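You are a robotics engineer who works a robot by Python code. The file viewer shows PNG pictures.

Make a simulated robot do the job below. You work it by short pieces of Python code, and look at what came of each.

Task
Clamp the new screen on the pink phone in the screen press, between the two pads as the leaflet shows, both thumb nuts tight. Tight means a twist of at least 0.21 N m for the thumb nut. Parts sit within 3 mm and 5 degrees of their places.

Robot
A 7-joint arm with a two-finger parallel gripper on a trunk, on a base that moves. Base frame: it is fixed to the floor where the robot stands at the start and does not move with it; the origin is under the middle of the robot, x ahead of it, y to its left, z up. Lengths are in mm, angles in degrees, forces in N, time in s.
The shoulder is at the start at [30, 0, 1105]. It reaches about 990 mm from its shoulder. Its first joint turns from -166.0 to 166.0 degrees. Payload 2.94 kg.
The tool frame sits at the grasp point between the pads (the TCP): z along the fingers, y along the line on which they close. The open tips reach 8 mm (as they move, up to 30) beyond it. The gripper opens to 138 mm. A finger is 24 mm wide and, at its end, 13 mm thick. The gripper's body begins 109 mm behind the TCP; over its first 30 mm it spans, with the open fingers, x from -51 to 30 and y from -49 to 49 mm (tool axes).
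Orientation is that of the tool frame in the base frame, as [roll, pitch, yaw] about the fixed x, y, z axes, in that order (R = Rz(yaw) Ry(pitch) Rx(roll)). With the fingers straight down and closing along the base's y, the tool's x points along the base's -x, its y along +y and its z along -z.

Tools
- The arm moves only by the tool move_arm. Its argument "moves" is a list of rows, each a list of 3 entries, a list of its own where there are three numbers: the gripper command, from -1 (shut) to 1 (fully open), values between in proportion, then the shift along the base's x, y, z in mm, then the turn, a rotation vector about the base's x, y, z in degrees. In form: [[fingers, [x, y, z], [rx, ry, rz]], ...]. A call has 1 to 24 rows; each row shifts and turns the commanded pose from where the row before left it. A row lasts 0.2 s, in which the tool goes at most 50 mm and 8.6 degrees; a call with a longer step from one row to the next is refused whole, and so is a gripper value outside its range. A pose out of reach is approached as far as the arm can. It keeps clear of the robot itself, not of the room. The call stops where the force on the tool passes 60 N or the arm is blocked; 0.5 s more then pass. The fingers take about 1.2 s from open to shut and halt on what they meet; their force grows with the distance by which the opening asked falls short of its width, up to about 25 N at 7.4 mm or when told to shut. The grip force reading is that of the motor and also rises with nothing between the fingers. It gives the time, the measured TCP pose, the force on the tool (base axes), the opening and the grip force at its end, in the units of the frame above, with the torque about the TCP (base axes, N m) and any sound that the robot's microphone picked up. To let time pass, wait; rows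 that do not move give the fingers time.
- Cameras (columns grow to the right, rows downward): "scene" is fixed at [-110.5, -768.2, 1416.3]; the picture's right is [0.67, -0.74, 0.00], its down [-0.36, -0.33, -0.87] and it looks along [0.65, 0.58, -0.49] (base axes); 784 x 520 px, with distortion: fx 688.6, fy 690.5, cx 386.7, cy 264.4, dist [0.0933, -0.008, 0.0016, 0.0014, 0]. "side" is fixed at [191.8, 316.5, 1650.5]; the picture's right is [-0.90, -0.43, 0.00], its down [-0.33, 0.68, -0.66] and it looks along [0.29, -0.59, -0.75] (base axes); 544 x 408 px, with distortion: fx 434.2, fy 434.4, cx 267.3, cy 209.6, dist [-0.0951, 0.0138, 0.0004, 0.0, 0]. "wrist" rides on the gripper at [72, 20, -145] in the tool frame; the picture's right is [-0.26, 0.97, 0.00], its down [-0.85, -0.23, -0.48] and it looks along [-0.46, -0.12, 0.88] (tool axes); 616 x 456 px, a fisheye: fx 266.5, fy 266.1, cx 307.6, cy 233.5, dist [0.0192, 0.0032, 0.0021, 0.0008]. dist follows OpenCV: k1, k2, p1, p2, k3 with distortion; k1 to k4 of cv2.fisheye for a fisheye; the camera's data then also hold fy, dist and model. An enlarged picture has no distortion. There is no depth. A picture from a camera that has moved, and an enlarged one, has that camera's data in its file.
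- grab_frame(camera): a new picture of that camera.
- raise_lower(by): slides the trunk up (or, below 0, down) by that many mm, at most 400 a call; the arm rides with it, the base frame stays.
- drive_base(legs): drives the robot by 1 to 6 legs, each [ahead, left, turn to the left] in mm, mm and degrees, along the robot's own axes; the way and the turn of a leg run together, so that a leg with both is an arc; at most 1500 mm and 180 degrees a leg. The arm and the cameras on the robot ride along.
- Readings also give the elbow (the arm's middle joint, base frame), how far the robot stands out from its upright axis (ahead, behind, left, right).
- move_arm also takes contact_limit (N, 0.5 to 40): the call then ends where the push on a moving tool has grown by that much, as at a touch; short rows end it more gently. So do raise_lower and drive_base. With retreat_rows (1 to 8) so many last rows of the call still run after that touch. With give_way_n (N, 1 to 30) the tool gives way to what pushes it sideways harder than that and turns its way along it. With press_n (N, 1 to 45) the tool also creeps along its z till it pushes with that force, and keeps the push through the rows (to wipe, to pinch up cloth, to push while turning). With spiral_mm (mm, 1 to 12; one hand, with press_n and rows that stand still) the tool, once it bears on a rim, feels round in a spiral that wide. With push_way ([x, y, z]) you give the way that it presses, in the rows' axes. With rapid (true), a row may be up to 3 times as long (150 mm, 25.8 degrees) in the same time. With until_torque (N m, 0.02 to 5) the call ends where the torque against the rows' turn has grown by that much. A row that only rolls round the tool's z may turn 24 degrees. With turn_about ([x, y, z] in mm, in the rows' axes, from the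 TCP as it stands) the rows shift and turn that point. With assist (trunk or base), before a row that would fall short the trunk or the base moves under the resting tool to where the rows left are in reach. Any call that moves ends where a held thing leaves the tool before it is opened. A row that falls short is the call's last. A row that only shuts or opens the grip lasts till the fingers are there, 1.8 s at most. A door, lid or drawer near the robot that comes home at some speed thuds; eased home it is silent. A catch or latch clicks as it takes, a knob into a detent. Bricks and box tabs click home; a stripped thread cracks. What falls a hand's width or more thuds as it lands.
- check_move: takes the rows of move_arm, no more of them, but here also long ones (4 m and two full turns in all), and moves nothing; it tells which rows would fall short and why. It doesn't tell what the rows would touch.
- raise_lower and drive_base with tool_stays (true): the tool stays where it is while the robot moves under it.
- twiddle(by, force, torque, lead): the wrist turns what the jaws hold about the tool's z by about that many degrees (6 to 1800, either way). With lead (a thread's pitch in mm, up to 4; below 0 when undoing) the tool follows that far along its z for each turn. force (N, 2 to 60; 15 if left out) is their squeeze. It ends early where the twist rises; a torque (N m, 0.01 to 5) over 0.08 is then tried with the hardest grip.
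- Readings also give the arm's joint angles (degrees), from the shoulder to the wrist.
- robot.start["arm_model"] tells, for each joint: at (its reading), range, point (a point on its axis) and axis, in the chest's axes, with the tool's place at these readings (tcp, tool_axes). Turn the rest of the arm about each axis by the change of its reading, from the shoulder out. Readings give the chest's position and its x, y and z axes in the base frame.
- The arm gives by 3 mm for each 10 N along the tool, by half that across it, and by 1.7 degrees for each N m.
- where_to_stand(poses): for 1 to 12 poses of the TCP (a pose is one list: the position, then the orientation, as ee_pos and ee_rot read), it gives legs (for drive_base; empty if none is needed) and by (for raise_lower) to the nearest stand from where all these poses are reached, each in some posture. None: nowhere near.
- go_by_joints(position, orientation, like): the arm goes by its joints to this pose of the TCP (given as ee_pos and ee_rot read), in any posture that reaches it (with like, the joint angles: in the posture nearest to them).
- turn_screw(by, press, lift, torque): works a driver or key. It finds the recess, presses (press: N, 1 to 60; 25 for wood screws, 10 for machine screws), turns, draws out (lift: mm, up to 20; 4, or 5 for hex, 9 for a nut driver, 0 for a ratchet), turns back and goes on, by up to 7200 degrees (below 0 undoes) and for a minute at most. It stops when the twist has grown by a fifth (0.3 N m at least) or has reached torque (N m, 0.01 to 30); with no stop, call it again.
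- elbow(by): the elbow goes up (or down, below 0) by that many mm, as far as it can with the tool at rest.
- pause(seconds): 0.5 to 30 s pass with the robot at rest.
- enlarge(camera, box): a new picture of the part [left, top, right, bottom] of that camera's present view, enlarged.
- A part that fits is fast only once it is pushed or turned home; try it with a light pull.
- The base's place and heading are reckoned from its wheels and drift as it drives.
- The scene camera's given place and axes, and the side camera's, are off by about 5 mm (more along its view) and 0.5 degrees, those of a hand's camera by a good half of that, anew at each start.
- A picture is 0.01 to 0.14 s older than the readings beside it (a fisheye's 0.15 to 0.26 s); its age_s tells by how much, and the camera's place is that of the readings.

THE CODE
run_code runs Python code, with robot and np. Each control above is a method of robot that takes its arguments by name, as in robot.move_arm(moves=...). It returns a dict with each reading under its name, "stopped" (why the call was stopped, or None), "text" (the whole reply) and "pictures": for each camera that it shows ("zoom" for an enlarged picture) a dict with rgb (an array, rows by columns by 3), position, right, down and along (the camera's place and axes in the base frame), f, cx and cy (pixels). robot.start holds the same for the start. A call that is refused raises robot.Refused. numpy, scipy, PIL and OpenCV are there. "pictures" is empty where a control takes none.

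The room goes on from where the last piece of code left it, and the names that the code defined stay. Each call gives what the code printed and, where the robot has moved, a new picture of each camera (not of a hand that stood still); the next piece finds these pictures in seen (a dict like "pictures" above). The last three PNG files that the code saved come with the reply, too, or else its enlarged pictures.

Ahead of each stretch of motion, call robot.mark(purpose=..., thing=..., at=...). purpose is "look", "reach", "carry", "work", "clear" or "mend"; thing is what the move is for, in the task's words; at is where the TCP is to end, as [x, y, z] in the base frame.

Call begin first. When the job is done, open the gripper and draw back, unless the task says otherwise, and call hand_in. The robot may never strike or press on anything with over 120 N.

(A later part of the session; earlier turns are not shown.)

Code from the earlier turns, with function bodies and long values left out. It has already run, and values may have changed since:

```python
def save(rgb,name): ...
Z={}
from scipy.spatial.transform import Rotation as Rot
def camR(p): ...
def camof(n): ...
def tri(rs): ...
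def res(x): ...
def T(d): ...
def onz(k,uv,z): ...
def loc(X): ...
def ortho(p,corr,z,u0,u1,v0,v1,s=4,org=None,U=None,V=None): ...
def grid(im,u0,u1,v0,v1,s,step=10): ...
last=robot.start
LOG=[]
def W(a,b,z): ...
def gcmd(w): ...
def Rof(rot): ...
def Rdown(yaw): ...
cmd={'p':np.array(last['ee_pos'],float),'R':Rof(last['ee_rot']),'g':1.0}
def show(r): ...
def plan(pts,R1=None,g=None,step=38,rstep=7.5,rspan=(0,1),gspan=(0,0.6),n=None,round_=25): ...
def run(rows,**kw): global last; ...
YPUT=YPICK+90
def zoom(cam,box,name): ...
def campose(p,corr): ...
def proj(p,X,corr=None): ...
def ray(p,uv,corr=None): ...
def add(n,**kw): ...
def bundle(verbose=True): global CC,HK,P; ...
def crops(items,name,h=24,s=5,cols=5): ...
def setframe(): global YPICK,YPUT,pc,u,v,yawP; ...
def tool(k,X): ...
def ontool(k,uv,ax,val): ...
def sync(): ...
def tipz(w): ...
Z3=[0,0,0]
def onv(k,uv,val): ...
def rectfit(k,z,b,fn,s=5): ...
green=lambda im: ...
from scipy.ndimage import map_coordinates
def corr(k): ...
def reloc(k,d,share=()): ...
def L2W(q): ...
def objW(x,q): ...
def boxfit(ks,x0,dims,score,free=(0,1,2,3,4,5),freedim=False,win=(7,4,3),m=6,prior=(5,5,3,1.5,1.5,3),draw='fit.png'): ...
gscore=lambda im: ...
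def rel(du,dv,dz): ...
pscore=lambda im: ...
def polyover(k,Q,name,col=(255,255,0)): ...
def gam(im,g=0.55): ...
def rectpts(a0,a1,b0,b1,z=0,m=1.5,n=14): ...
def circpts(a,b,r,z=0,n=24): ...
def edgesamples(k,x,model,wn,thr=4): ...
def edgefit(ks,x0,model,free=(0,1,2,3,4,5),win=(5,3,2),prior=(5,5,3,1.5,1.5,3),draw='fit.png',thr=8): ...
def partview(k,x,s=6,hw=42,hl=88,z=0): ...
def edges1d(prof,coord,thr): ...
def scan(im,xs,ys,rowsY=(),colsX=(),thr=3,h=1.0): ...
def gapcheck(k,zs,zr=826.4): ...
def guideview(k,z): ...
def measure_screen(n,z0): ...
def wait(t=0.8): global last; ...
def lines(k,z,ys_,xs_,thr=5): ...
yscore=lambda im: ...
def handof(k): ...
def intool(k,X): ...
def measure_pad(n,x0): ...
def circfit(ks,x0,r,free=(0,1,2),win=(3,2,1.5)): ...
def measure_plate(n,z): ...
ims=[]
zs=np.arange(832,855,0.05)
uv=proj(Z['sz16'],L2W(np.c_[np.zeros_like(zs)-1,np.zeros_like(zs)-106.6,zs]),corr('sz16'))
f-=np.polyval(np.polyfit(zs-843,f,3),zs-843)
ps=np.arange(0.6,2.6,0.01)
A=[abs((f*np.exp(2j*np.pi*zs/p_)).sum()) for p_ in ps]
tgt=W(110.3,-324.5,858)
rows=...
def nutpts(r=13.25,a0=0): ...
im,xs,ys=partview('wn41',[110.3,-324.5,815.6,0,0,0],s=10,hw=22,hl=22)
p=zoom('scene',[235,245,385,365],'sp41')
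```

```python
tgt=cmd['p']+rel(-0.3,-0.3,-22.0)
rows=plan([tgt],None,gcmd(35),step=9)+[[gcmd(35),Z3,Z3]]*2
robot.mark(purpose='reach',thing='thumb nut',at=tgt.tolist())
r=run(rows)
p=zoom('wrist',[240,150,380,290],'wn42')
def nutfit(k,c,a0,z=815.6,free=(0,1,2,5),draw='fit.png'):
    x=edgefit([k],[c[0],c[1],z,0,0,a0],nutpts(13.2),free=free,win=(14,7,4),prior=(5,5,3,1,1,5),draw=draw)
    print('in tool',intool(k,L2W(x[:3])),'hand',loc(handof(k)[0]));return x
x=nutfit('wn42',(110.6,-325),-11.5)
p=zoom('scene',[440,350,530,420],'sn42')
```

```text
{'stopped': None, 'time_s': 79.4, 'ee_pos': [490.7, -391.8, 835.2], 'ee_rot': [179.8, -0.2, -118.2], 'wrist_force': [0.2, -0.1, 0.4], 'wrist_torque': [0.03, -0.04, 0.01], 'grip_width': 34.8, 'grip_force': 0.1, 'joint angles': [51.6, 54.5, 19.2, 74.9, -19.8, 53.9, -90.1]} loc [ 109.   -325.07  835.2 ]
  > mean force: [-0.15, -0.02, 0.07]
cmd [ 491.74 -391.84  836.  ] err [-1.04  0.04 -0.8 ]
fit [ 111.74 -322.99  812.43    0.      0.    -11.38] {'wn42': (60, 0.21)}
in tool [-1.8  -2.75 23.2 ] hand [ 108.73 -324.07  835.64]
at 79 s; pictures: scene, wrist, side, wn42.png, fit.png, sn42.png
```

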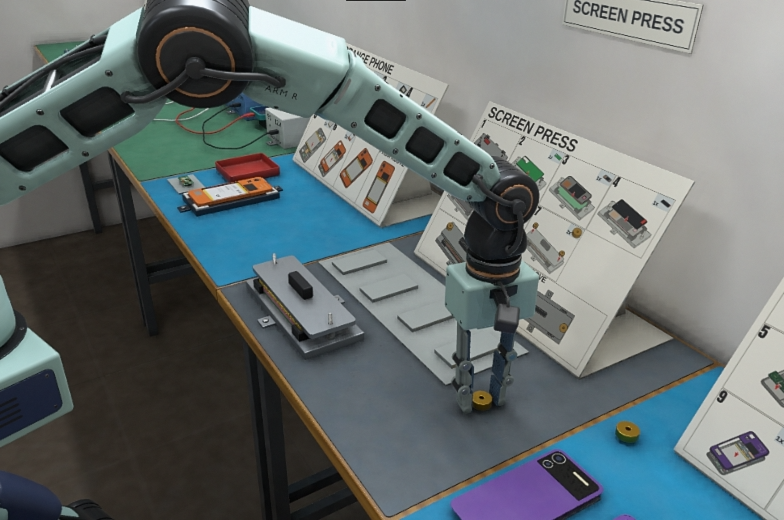

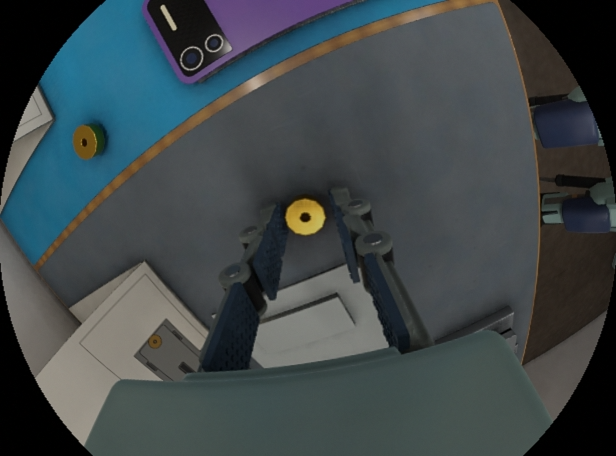

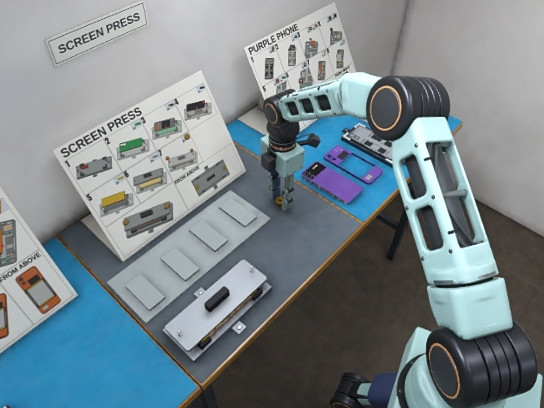

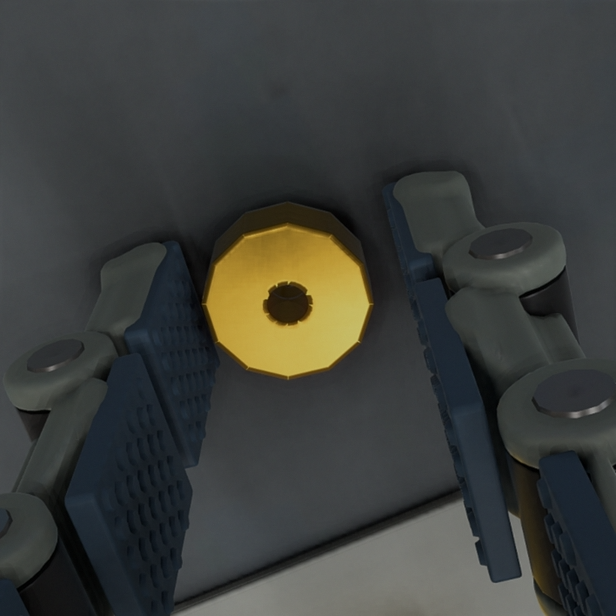

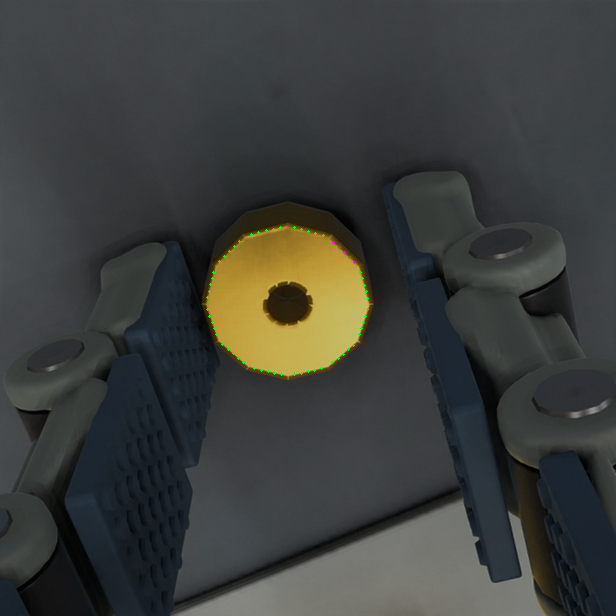

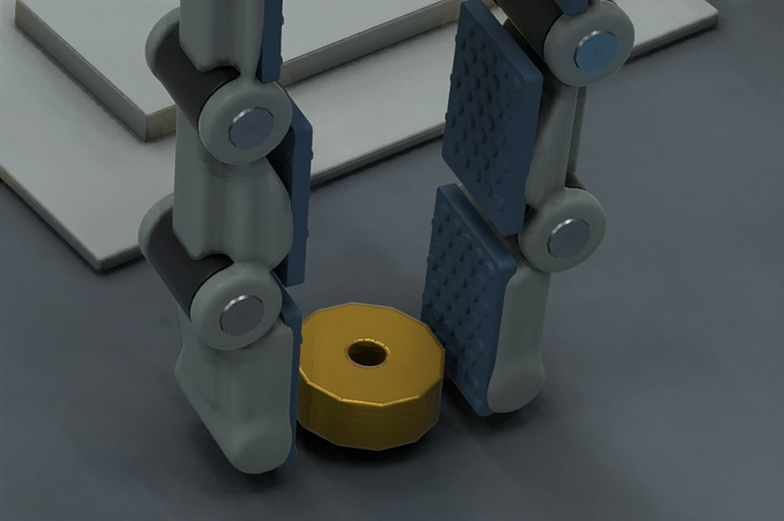

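```python
rows=[[gcmd(32),rel(1.1,-0.2,0).tolist(),Z3],[-1,Z3,Z3]]
r=run(rows)
p=zoom('wrist',[240,150,380,290],'wn43')
def nutfit(k,c,a0,z=815.6,free=(0,1,5),draw='fit.png'):
    x=edgefit([k],[c[0],c[1],z,0,0,a0],nutpts(12.93),free=free,win=(14,7,4),prior=(5,5,3,1,1,5),draw=draw)
    print('in tool',intool(k,L2W(x[:3])),'hand',loc(handof(k)[0]));return x
x=nutfit('wn43',(110.6,-325),-11.5,draw=None)
x=nutfit('wn43',(110.6,-325),-11.5,free=(0,1,2,5),draw=None)
p=zoom('scene',[440,350,530,420],'sn43')
```

```text
{'stopped': None, 'time_s': 80.0, 'ee_pos': [490.8, -392.7, 835.8], 'ee_rot': [179.8, -0.2, -118.2], 'wrist_force': [0.1, -0.9, 0.4], 'wrist_torque': [-0.05, 0.0, -0.01], 'grip_width': 27.9, 'grip_force': 24.5, 'joint angles': [51.6, 54.6, 19.2, 74.6, -19.8, 54.1, -90.1]} loc [ 109.35 -325.9   835.8 ]
cmd [ 492.73 -392.35  836.  ] err [-1.93 -0.35 -0.2 ]
fit [ 110.99 -324.54  815.6     0.      0.    -11.45] {'wn43': (60, 0.29)}
in tool [-1.32 -0.57 20.79] hand [ 110.23 -325.65  836.39]
fit [ 110.85 -324.79  816.12    0.      0.    -11.63] {'wn43': (60, 0.26)}
in tool [-1.05 -0.48 20.26] hand [ 110.23 -325.65  836.39]
at 80 s; pictures: scene, wrist, side, wn43.png, sn43.png
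```

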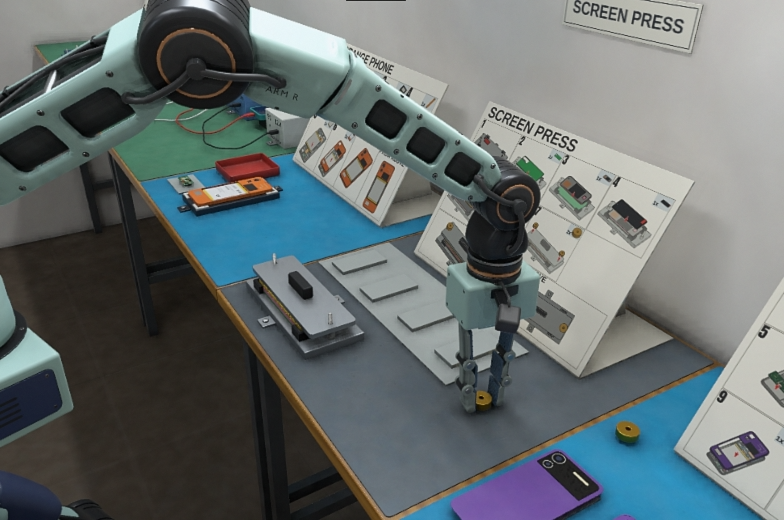

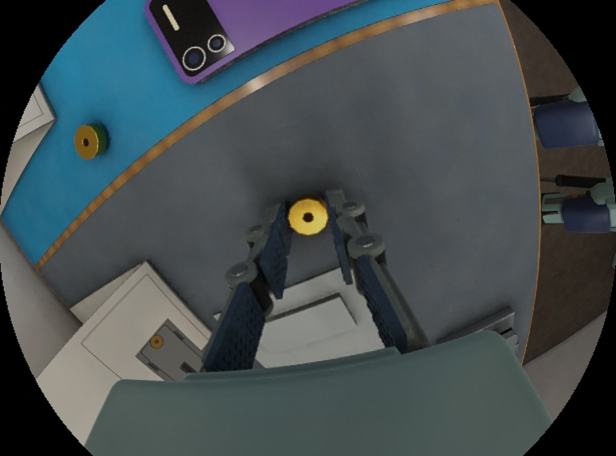

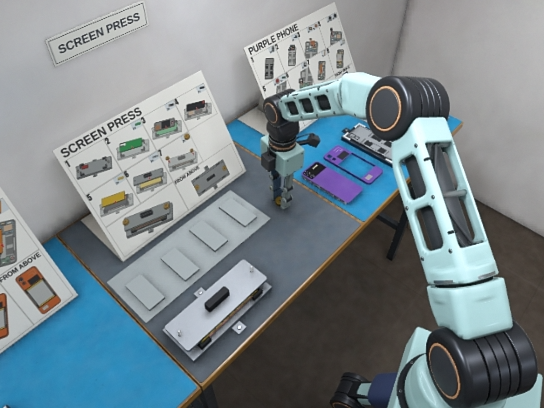

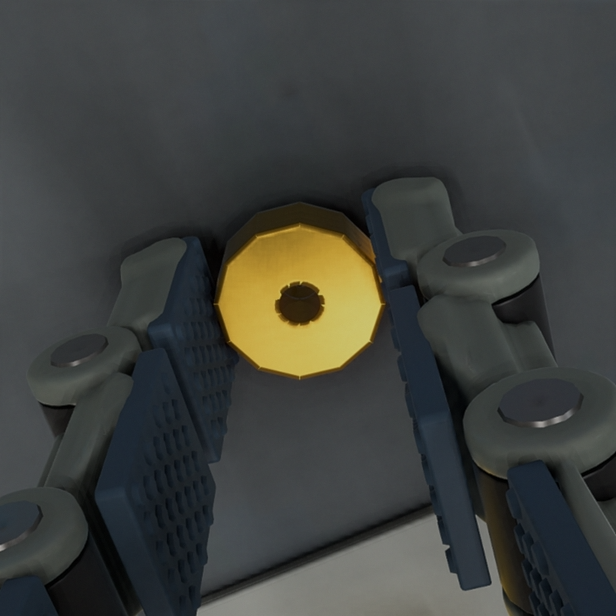

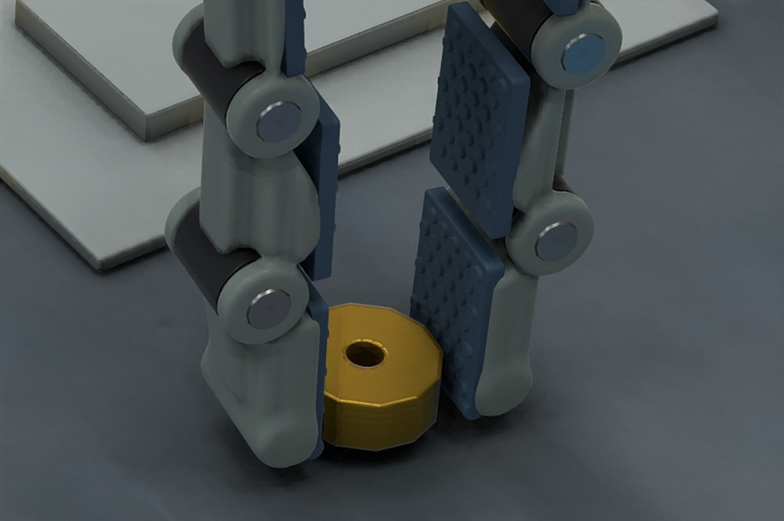

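```python
tgt=W(-0.3,-104.8,897.5)
c=loc(cmd['p'])
rows=plan([W(c[0],c[1],912),W(-0.3,-104.8,914),tgt],Rdown(YPUT-11.5),step=36,round_=30)+[[-1,Z3,Z3]]*2
robot.mark(purpose='carry',thing='thumb nut',at=tgt.tolist())
r=run(rows)
p=zoom('wrist',[240,150,380,290],'wn44')
p=zoom('scene',[290,270,380,340],'sn44')
p=zoom('side',[215,235,285,290],'dn44')
```

```text
{'stopped': None, 'time_s': 83.0, 'ee_pos': [451.5, -147.1, 895.9], 'ee_rot': [179.7, -0.2, -118.2], 'wrist_force': [-0.6, -0.8, 0.0], 'wrist_torque': [0.02, -0.03, -0.01], 'grip_width': 27.9, 'grip_force': 24.9, 'joint angles': [39.5, 29.1, 24.8, 112.3, -18.0, 42.5, -65.9]} loc [  -0.07 -102.54  895.9 ]
  > mean force: [-0.16, 0.11, -0.59]
cmd [ 450.62 -149.2   897.5 ] err [ 0.88  2.1  -1.6 ]
at 83 s; pictures: scene, wrist, side, wn44.png, sn44.png, dn44.png
```

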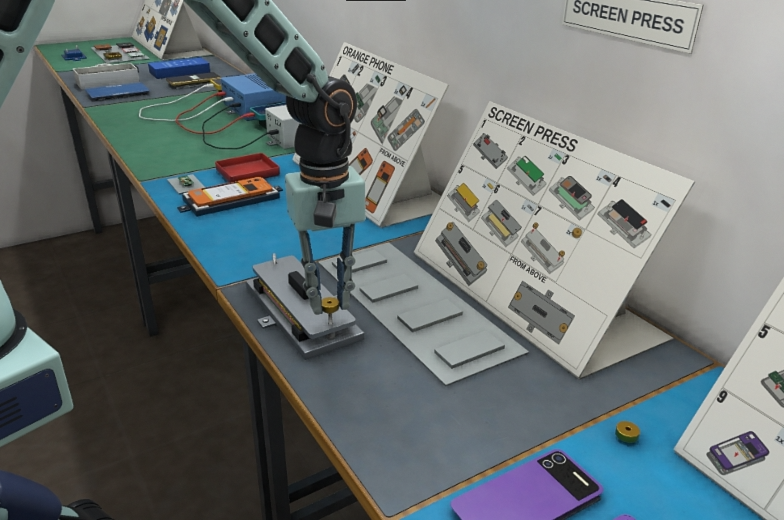

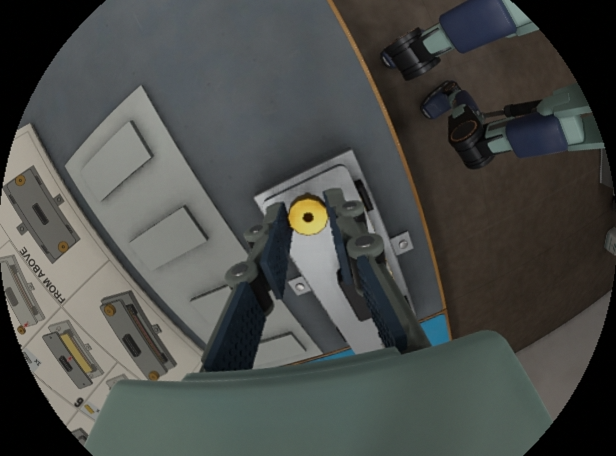

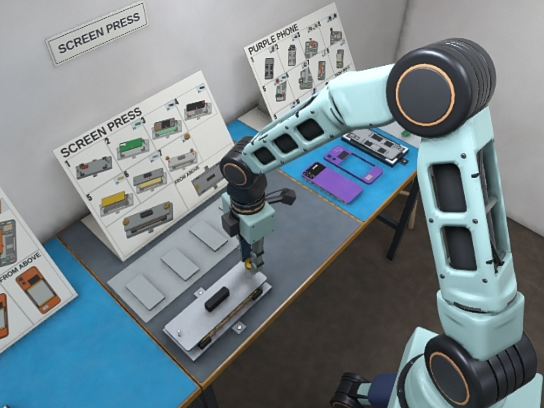

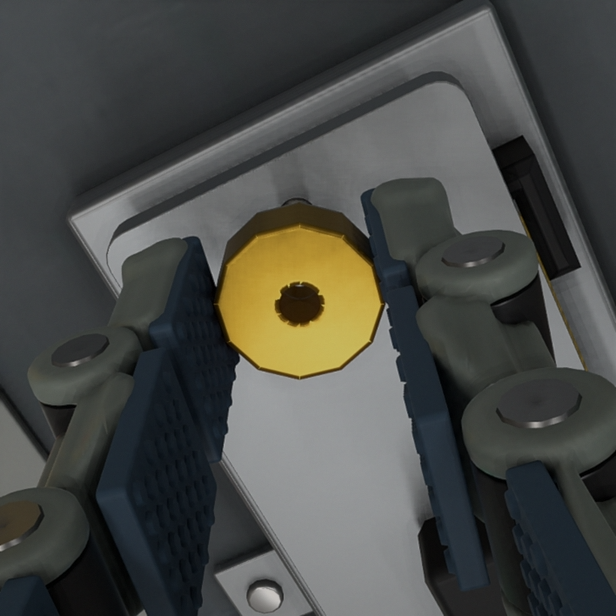

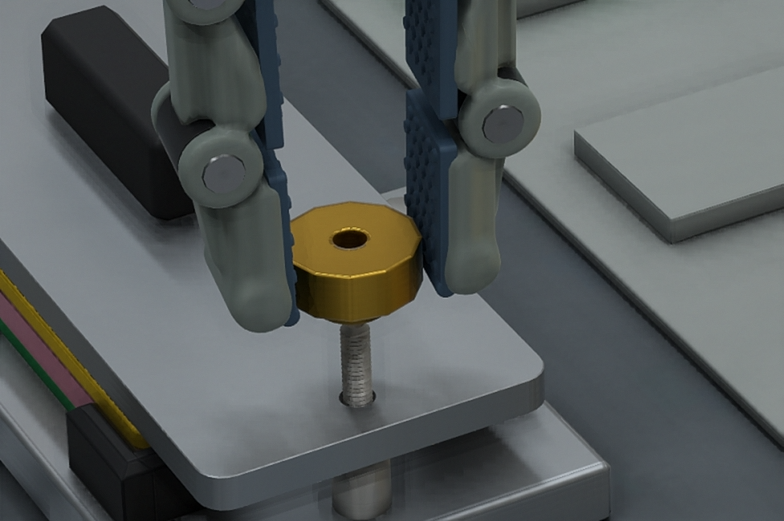

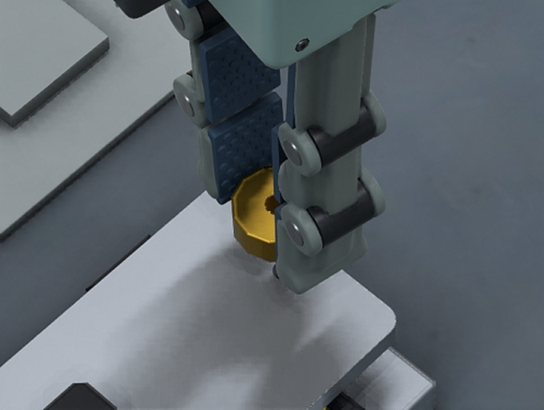

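```python
def nutmodel(k,x0,th=10.3,r=13.3):
    # silhouette edges of the knurl: top edge on the far side, bottom edge on the near side; plus the bore's rim
    cpos=loc(campose(Z[k],corr(k))[1])-np.array(x0[:3]);out=[]
    for i in range(12):
        a=np.radians(30*i);n_=np.array([np.cos(a),np.sin(a),0]);t=np.array([-np.sin(a),np.cos(a),0])
        nw=Rot.from_euler('z',x0[5],degrees=True).apply(n_);z=-th if nw@cpos>0 else 0
        out+=[((r*n_[0]+s*t[0],r*n_[1]+s*t[1],z),tuple(t)) for s in (-2.4,-1.2,0,1.2,2.4)]
    return out+circpts(0,0,3.25,z=-0.3,n=24)
def nutfix(ks,x0,draw='fit.png'):
    return edgefit(ks,x0,{k:nutmodel(k,x0) for k in ks},free=(0,1,2,5),win=(7,4,2.5),prior=(5,5,5,1,1,5),draw=draw,thr=6)
print('on the table');nutfix(['sn1','dn'],[110.3,-324.5,815.6,0,0,-11.5],draw=None)
x=nutfix(['sn44','dn44'],[0,-102,875.6,0,0,-11.5])
print(loc(T({'sn44':(349.5,238.5),'dn44':(274,204)})))
```

```text
on the table
fit [ 110.37 -324.18  815.6     0.      0.    -11.66] {'sn1': (84, 0.54), 'dn': (84, 0.38)}
fit [   0.57 -102.21  876.2     0.      0.    -11.59] {'sn44': (73, 0.37), 'dn44': (44, 1.09)}
[   1.29 -101.45  875.74]
at 83 s; pictures: fit.png
```

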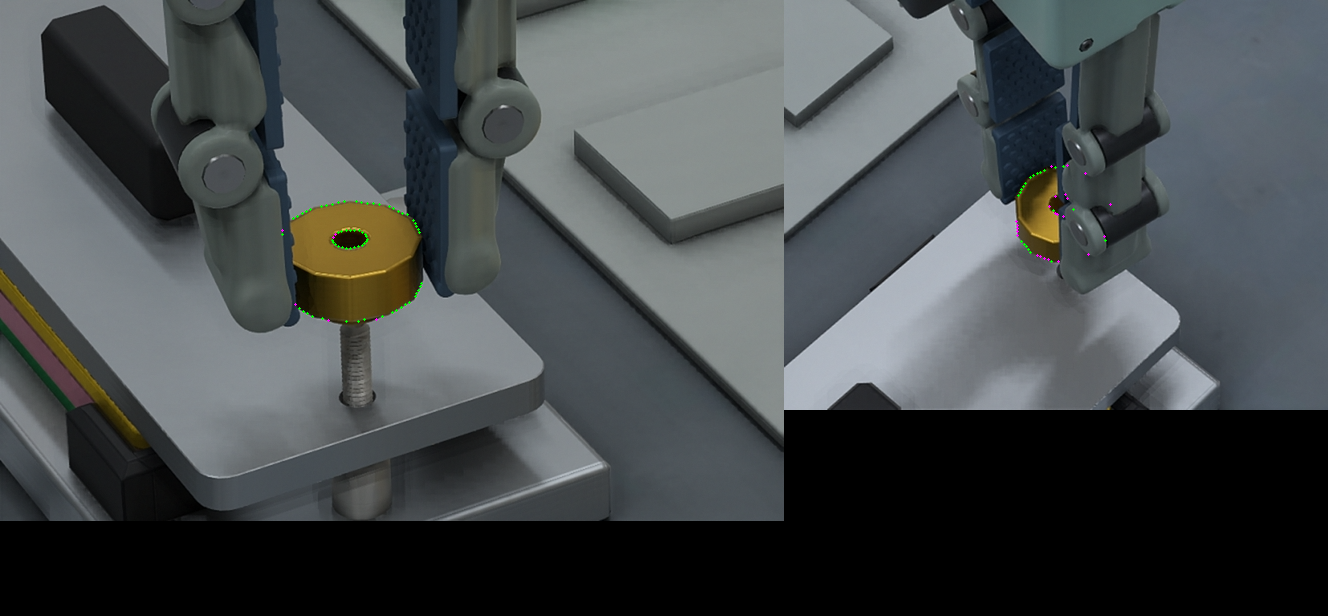

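```python
rows=[[-1,rel(-0.4,-1.2,-1.5).tolist(),[0,0,0]]]+[[-1,[0,0,-1.5],Z3]]*7
robot.mark(purpose='carry',thing='thumb nut',at=W(0,-105,889).tolist())
r=run(rows,contact_limit=3)
p=zoom('scene',[290,270,380,340],'sn45')
p=zoom('side',[215,235,285,290],'dn45')
x=nutfix(['sn45','dn45'],[0,-103.8,last['ee_pos'][2]-20,0,0,-11.5])
```

```text
{'stopped': "stopped in row 5: the force on the tool changed by as much as was asked; the commanded pose now lies on the row's line, as far along as the tool got", 'time_s': 84.4, 'ee_pos': [450.6, -150.1, 891.2], 'ee_rot': [179.7, -0.2, -118.2], 'wrist_force': [0.6, 0.5, 0.0], 'wrist_torque': [-0.03, -0.01, -0.01], 'grip_width': 27.9, 'grip_force': 25.2, 'joint angles': [39.6, 29.6, 24.6, 112.3, -18.2, 42.0, -66.0]} loc [  -0.05 -105.67  891.2 ]
  > stopped in row 5: the force on the tool changed by as much as was asked; the commanded pose now lies on the row's line, as far along as the tool got
cmd [ 450.6 -150.1  891.2] err [0. 0. 0.]
fit [   1.12 -103.92  872.1     0.      0.    -11.65] {'sn45': (72, 0.37), 'dn45': (42, 0.59)}
at 84 s; pictures: scene, wrist, side, sn45.png, dn45.png, fit.png
```

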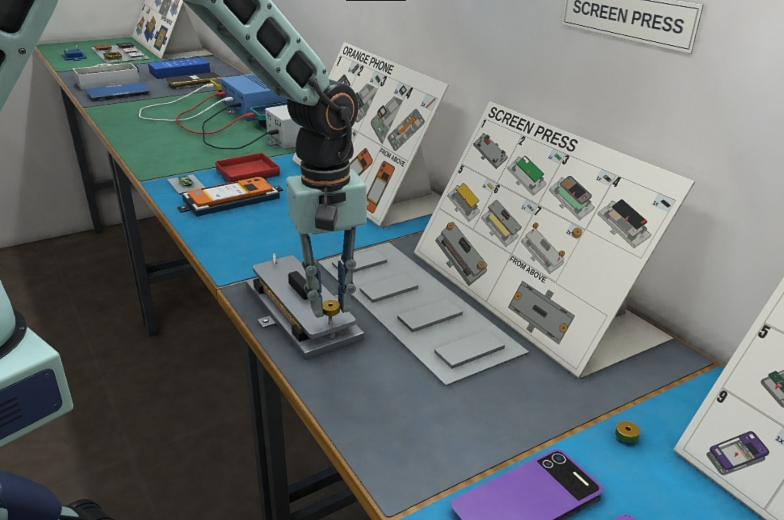

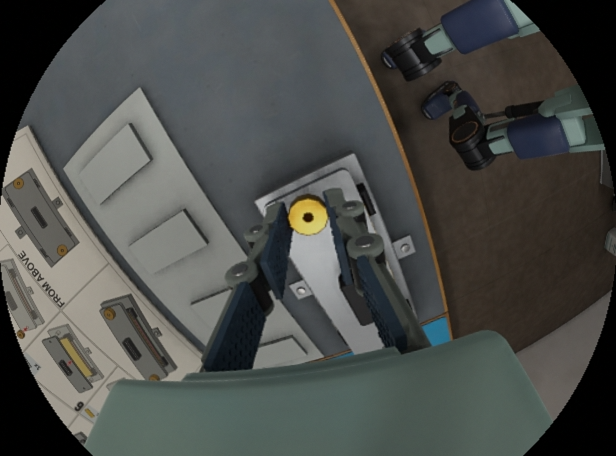

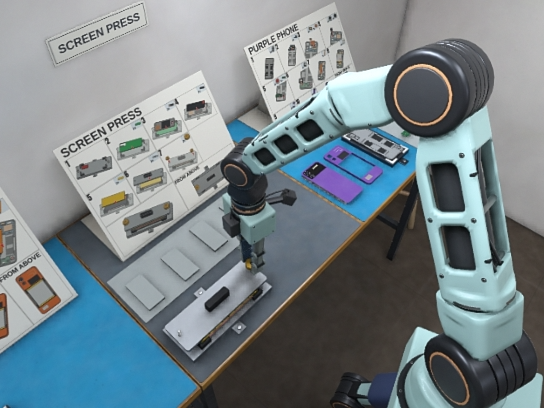

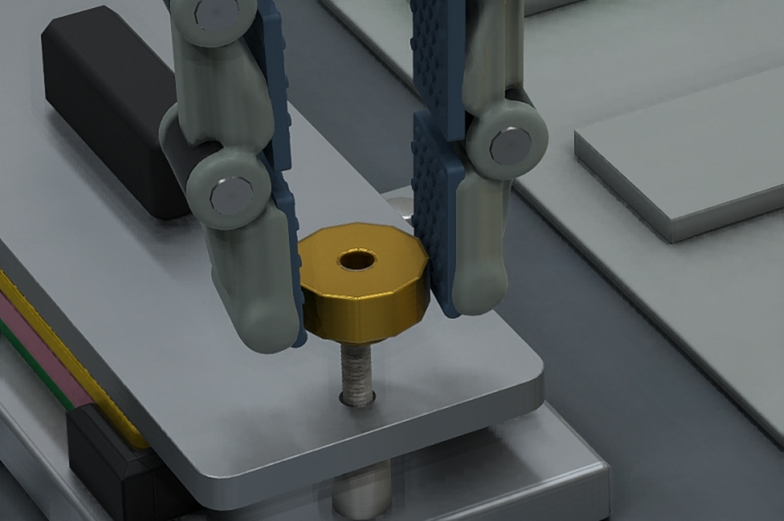

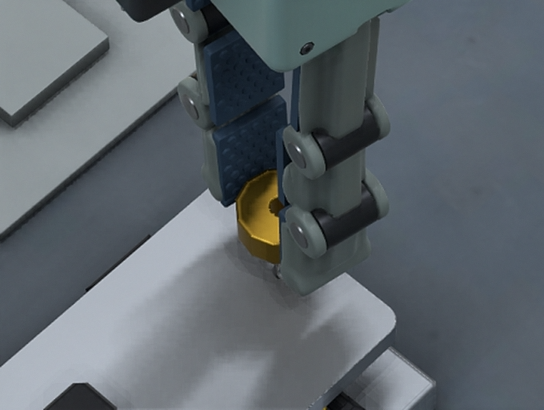

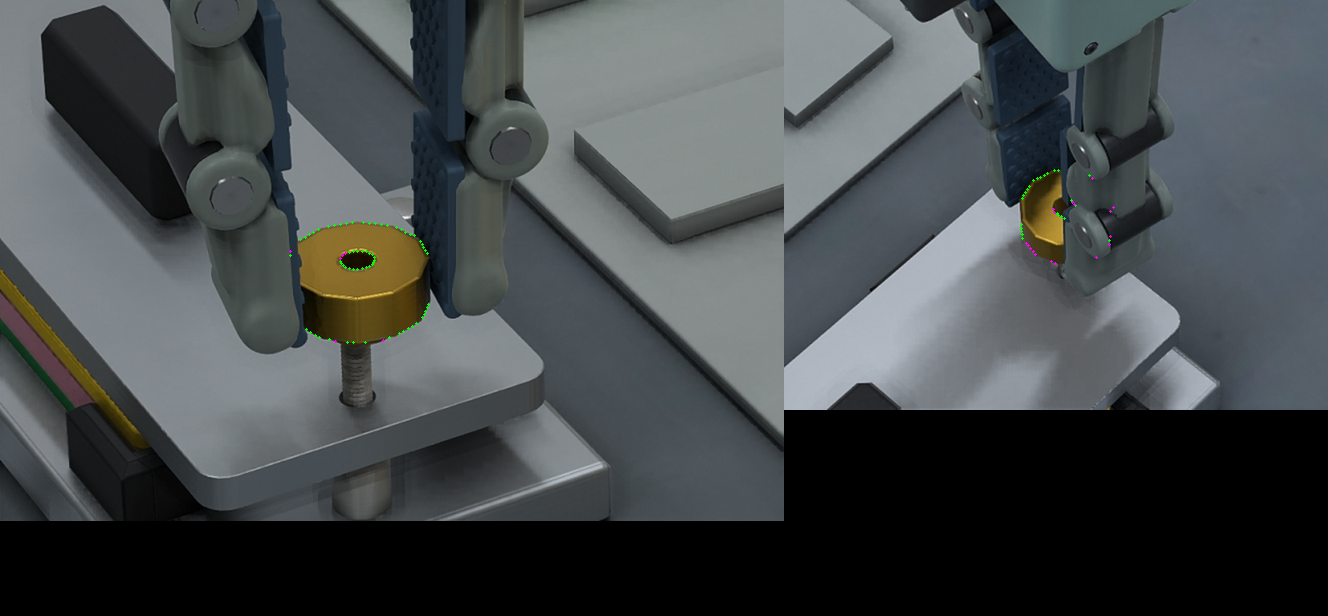

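```python
rows=[[-1,rel(-0.8,0.05,0).tolist(),[0,0,0]]]+[[-1,[0,0,-0.8],Z3]]*8
r=run(rows,contact_limit=4)
p=zoom('scene',[290,270,380,340],'sn46')
p=zoom('side',[215,235,285,290],'dn46')
x=nutfix(['sn46','dn46'],[0,-103.8,872.1+last['ee_pos'][2]-891.2,0,0,-11.5],draw=None)
```

```text
{'stopped': None, 'time_s': 86.6, 'ee_pos': [450.1, -149.4, 885.6], 'ee_rot': [179.7, -0.2, -118.2], 'wrist_force': [-0.3, 0.0, 0.2], 'wrist_torque': [0.04, -0.04, 0.0], 'grip_width': 27.9, 'grip_force': 24.8, 'joint angles': [39.3, 30.1, 24.2, 112.8, -18.6, 41.1, -65.5]} loc [  -0.73 -105.15  885.6 ]
cmd [ 449.85 -149.82  884.8 ] err [0.25 0.42 0.8 ]
fit [  -0.59 -103.78  866.84    0.      0.    -12.09] {'sn46': (76, 0.34), 'dn46': (36, 0.51)}
at 87 s; pictures: scene, wrist, side, sn46.png, dn46.png
```

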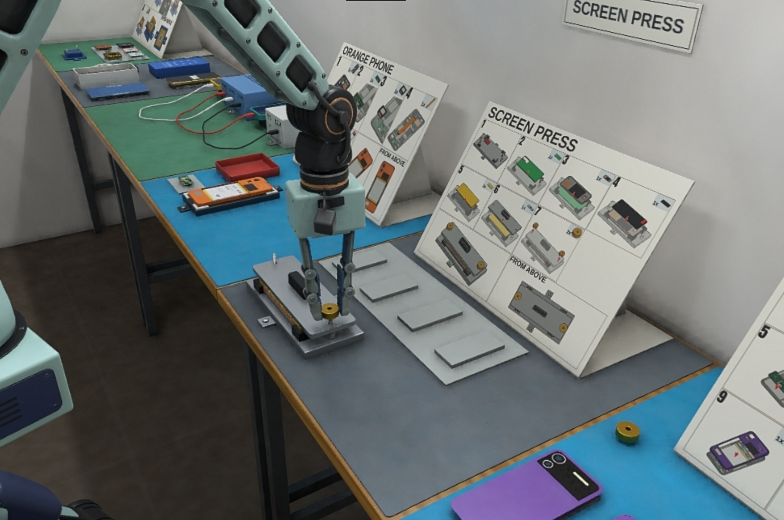

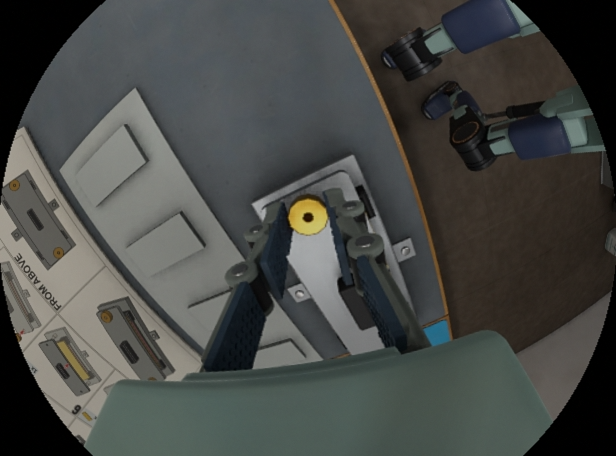

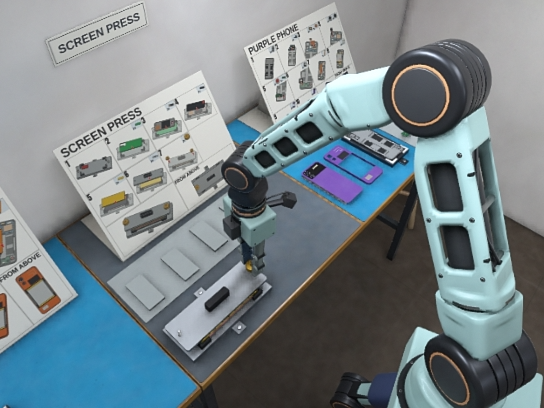

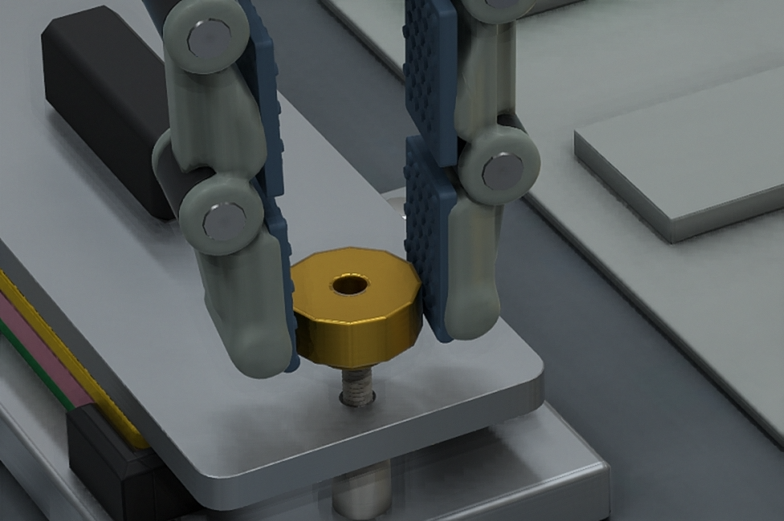

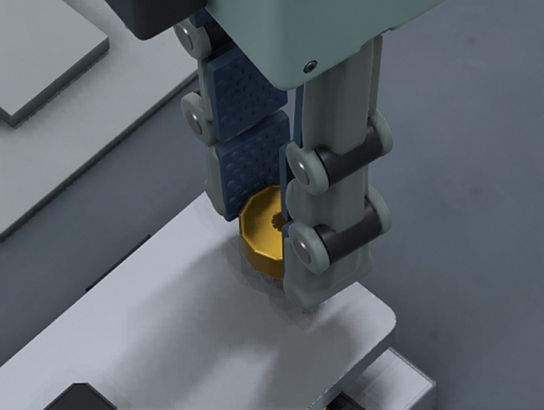

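```python
rows=[[-1,[0,0,-1.0],Z3]]*12
r=run(rows,contact_limit=3)
p=zoom('scene',[290,270,380,340],'sn47')
p=zoom('side',[215,235,285,290],'dn47')
x=nutfix(['sn47','dn47'],[0,-103.8,866.8+last['ee_pos'][2]-885.6,0,0,-11.5],draw=None)
p=zoom('wrist',[240,150,380,290],'wn47')
```

```text
{'stopped': "stopped in row 9: the force on the tool changed by as much as was asked; the commanded pose now lies on the row's line, as far along as the tool got", 'time_s': 88.9, 'ee_pos': [450.3, -149.7, 877.9], 'ee_rot': [179.9, -0.2, -118.2], 'wrist_force': [2.2, -1.9, -1.0], 'wrist_torque': [-0.08, -0.04, -0.02], 'grip_width': 27.9, 'grip_force': 25.3, 'joint angles': [38.8, 30.9, 23.7, 113.1, -19.3, 39.9, -65.0]} loc [  -0.45 -105.37  877.9 ]
  > stopped in row 9: the force on the tool changed by as much as was asked; the commanded pose now lies on the row's line, as far along as the tool got
cmd [ 450.3 -149.7  877.9] err [0. 0. 0.]
fit [   0.05 -103.79  858.6     0.      0.    -12.14] {'sn47': (73, 0.39), 'dn47': (41, 0.67)}
at 89 s; pictures: scene, wrist, side, sn47.png, dn47.png, wn47.png
```

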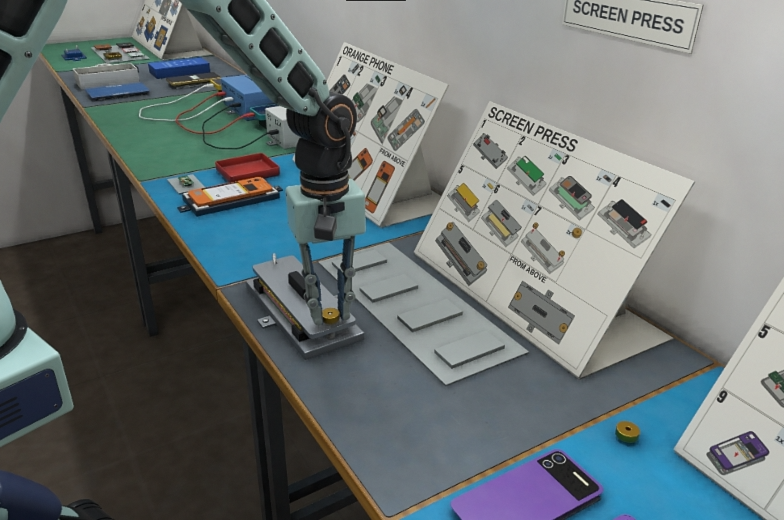

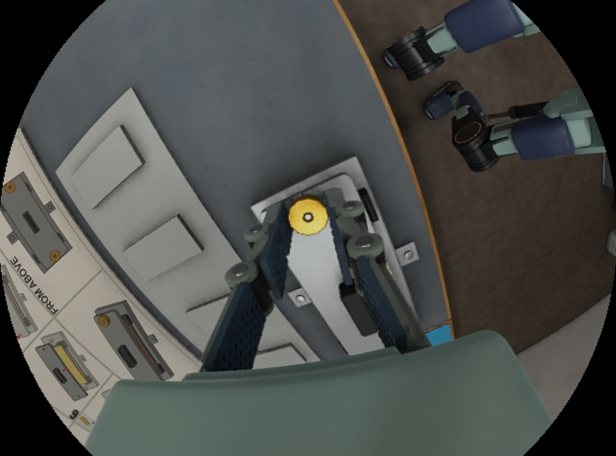

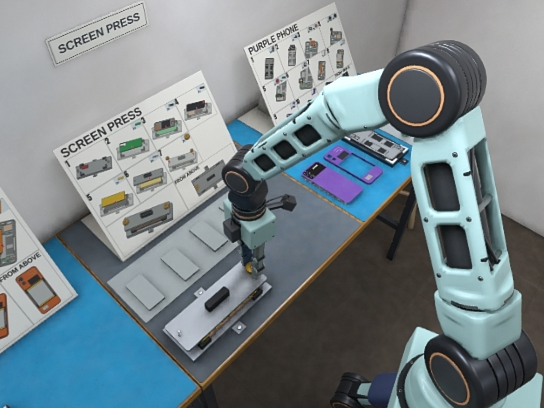

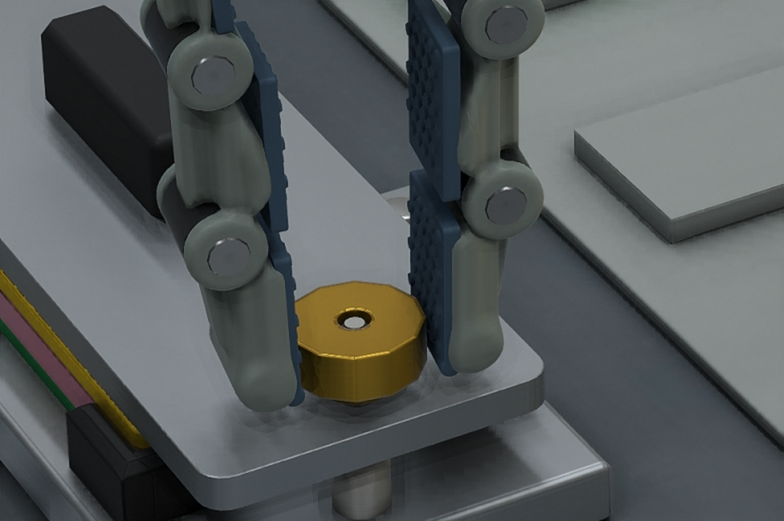

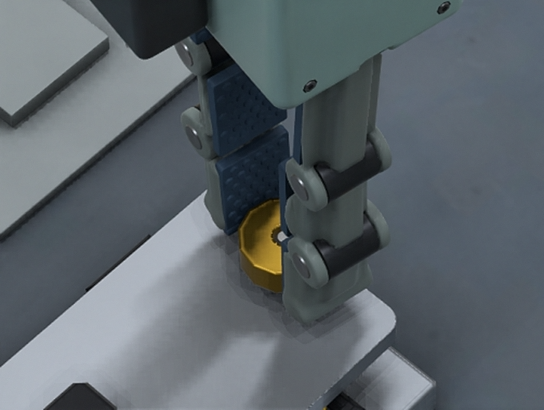

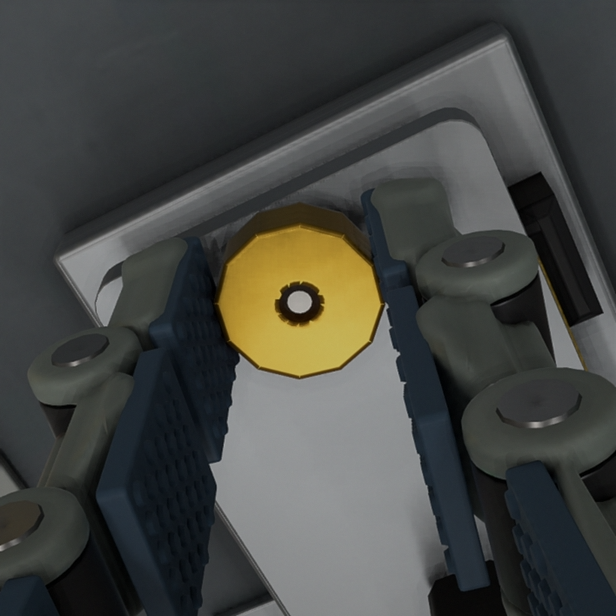

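```python
robot.mark(purpose='work',thing='thumb nut',at=W(0,-104,873).tolist())
last=robot.twiddle(by=1800,force=15,torque=0.05,lead=1.0);LOG.append(last);print(last['text'])
p=zoom('scene',[290,270,380,340],'sn48')
p=zoom('side',[215,235,285,290],'dn48')
p=zoom('wrist',[240,150,380,290],'wn48')
```

```text
time_s: 149.7
ee_pos: [452.4, -148.0, 874.3]
ee_rot: [-179.3, 0.3, -39.2]
wrist_force: [-0.4, -0.2, 1.0]
mean force: [0.3, 0.15, -0.14]
wrist_torque: [0.03, -0.01, 0.0]
grip_width: 42.2
grip_force: 0.1
joint angles: [-19.3, 40.3, -50.0, 112.9, 43.3, 47.7, 163.7]
elbow: [272.8, 58.2, 1366.0]
trunk travel left (down, up): [-326.0, 128.0]
robot x, y, heading: [-0.2, 4.9, -0.2]
stands out: [515.0, 283.0, 283.0, 283.0]
chest position: [-0.4, -0.2, 1105.2]
chest axes: [[1.0, 0.0, 0.0], [0.0, 1.0, 0.0], [0.0, 0.0, 1.0]]
fingers rolled: 1180.0
strokes: 7
at 150 s; pictures: scene, wrist, side, sn48.png, dn48.png, wn48.png
```

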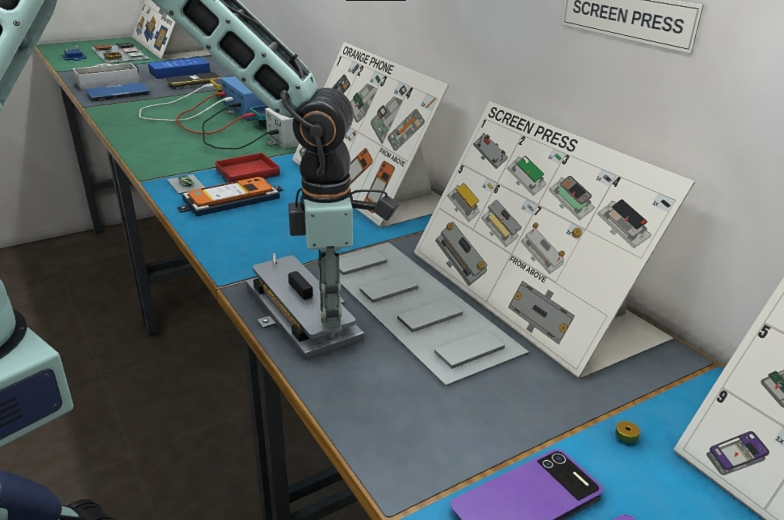

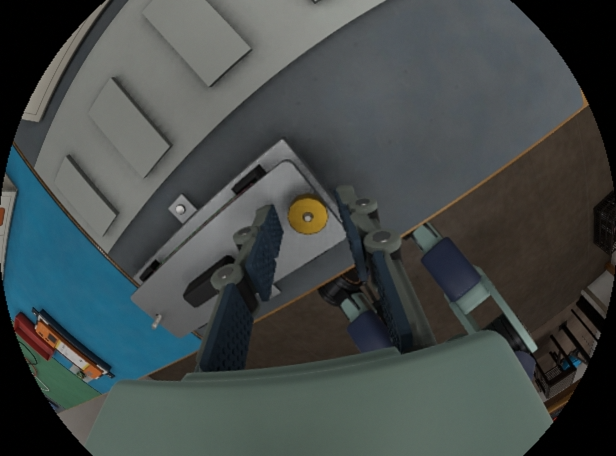

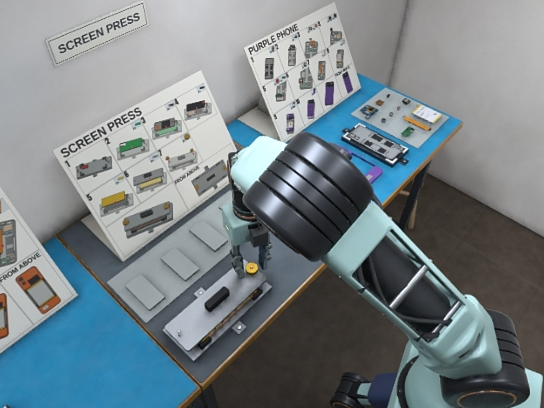

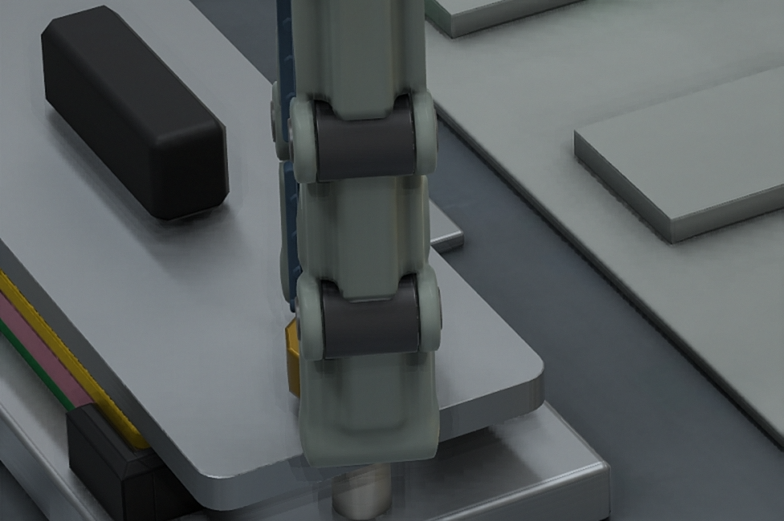

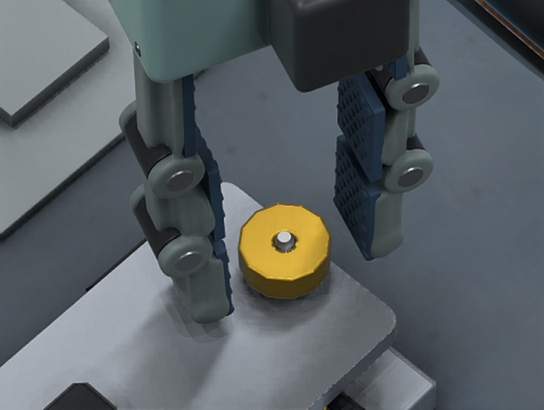

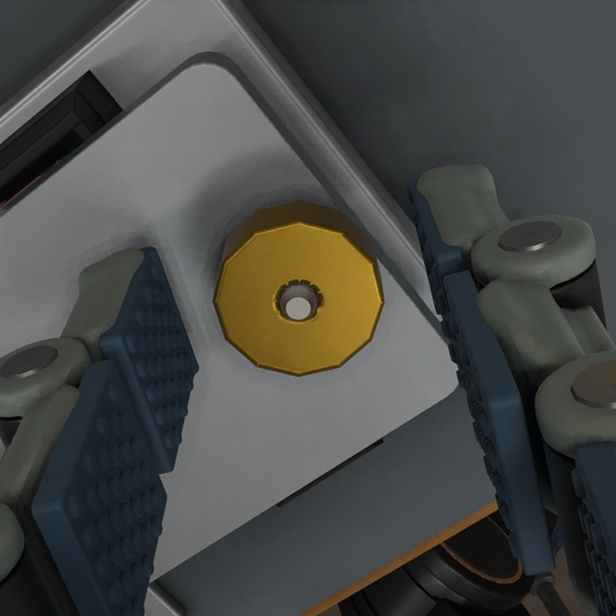

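```python
print({k:v for k,v in last.items() if k not in ('text','pictures')})
def nutz(k,stud,z0,draw=None):
    best=None
    for a in (-10,0,10):
        x0=[stud[0],stud[1],z0,0,0,a]
        x=edgefit([k],x0,nutmodel(k,x0),free=(2,5),win=(7,4,2.5),prior=(5,5,5,1,1,15),draw=draw,thr=6)
    return x
nutz('dn47',(0.05,-103.8),858.6)
nutz('dn48',(0.05,-103.8),855.3,draw='fit.png')
```

```text
{'stopped': None, 'time_s': 149.7, 'ee_pos': [452.4, -148.0, 874.3], 'ee_rot': [-179.3, 0.3, -39.2], 'wrist_force': [-0.4, -0.2, 1.0], 'mean force': [0.3, 0.15, -0.14], 'wrist_torque': [0.03, -0.01, 0.0], 'grip_width': 42.2, 'grip_force': 0.1, 'joint angles': [-19.3, 40.3, -50.0, 112.9, 43.3, 47.7, 163.7], 'elbow': [272.8, 58.2, 1366.0], 'trunk travel left (down, up)': [-326.0, 128.0], 'robot x, y, heading': [-0.2, 4.9, -0.2], 'stands out': [515.0, 283.0, 283.0, 283.0], 'chest position': [-0.4, -0.2, 1105.2], 'chest axes': [[1.0, 0.0, 0.0], [0.0, 1.0, 0.0], [0.0, 0.0, 1.0]], 'fingers rolled': 1180.0, 'strokes': 7}
fit [   0.05 -103.8   858.79    0.      0.    -13.46] {'dn47': (41, 0.58)}
fit [   0.05 -103.8   858.65    0.      0.      1.52] {'dn47': (42, 0.74)}
fit [   0.05 -103.8   858.81    0.      0.     17.47] {'dn47': (42, 0.37)}
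fit [   0.05 -103.8   855.4     0.      0.    -29.5 ] {'dn48': (65, 1.04)}
fit [   0.05 -103.8   855.33    0.      0.      8.09] {'dn48': (69, 0.7)}
fit [   0.05 -103.8   855.25    0.      0.      5.72] {'dn48': (73, 0.93)}
at 150 s; pictures: fit.png
```

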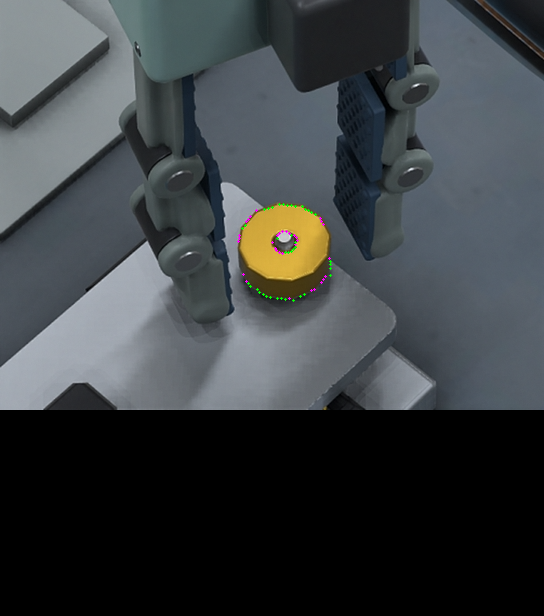

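```python
last=robot.twiddle(by=900,force=15,torque=0.05,lead=1.0);LOG.append(last);print(last['text'])
p=zoom('scene',[290,270,380,340],'sn49')
p=zoom('side',[215,235,285,290],'dn49')
p=zoom('wrist',[240,150,380,290],'wn49')
```

```text
time_s: 180.4
ee_pos: [451.9, -149.2, 873.9]
ee_rot: [179.6, -1.0, 114.9]
wrist_force: [-0.6, 0.6, -0.2]
mean force: [0.03, -0.27, -0.14]
wrist_torque: [0.0, 0.0, -0.02]
grip_width: 42.2
grip_force: 0.0
joint angles: [8.1, 30.3, -14.7, 112.8, 13.5, 38.9, 33.7]
elbow: [237.3, -38.9, 1401.7]
trunk travel left (down, up): [-326.0, 128.0]
robot x, y, heading: [-0.2, 4.9, -0.2]
stands out: [507.0, 283.0, 283.0, 283.0]
chest position: [-0.4, -0.2, 1105.2]
chest axes: [[1.0, 0.0, 0.0], [0.0, 1.0, 0.0], [0.0, 0.0, 1.0]]
fingers rolled: 202.0
strokes: 4
stopped: the twist at the wrist rose to the torque asked for
at 180 s; pictures: scene, wrist, side, sn49.png, dn49.png, wn49.png
```

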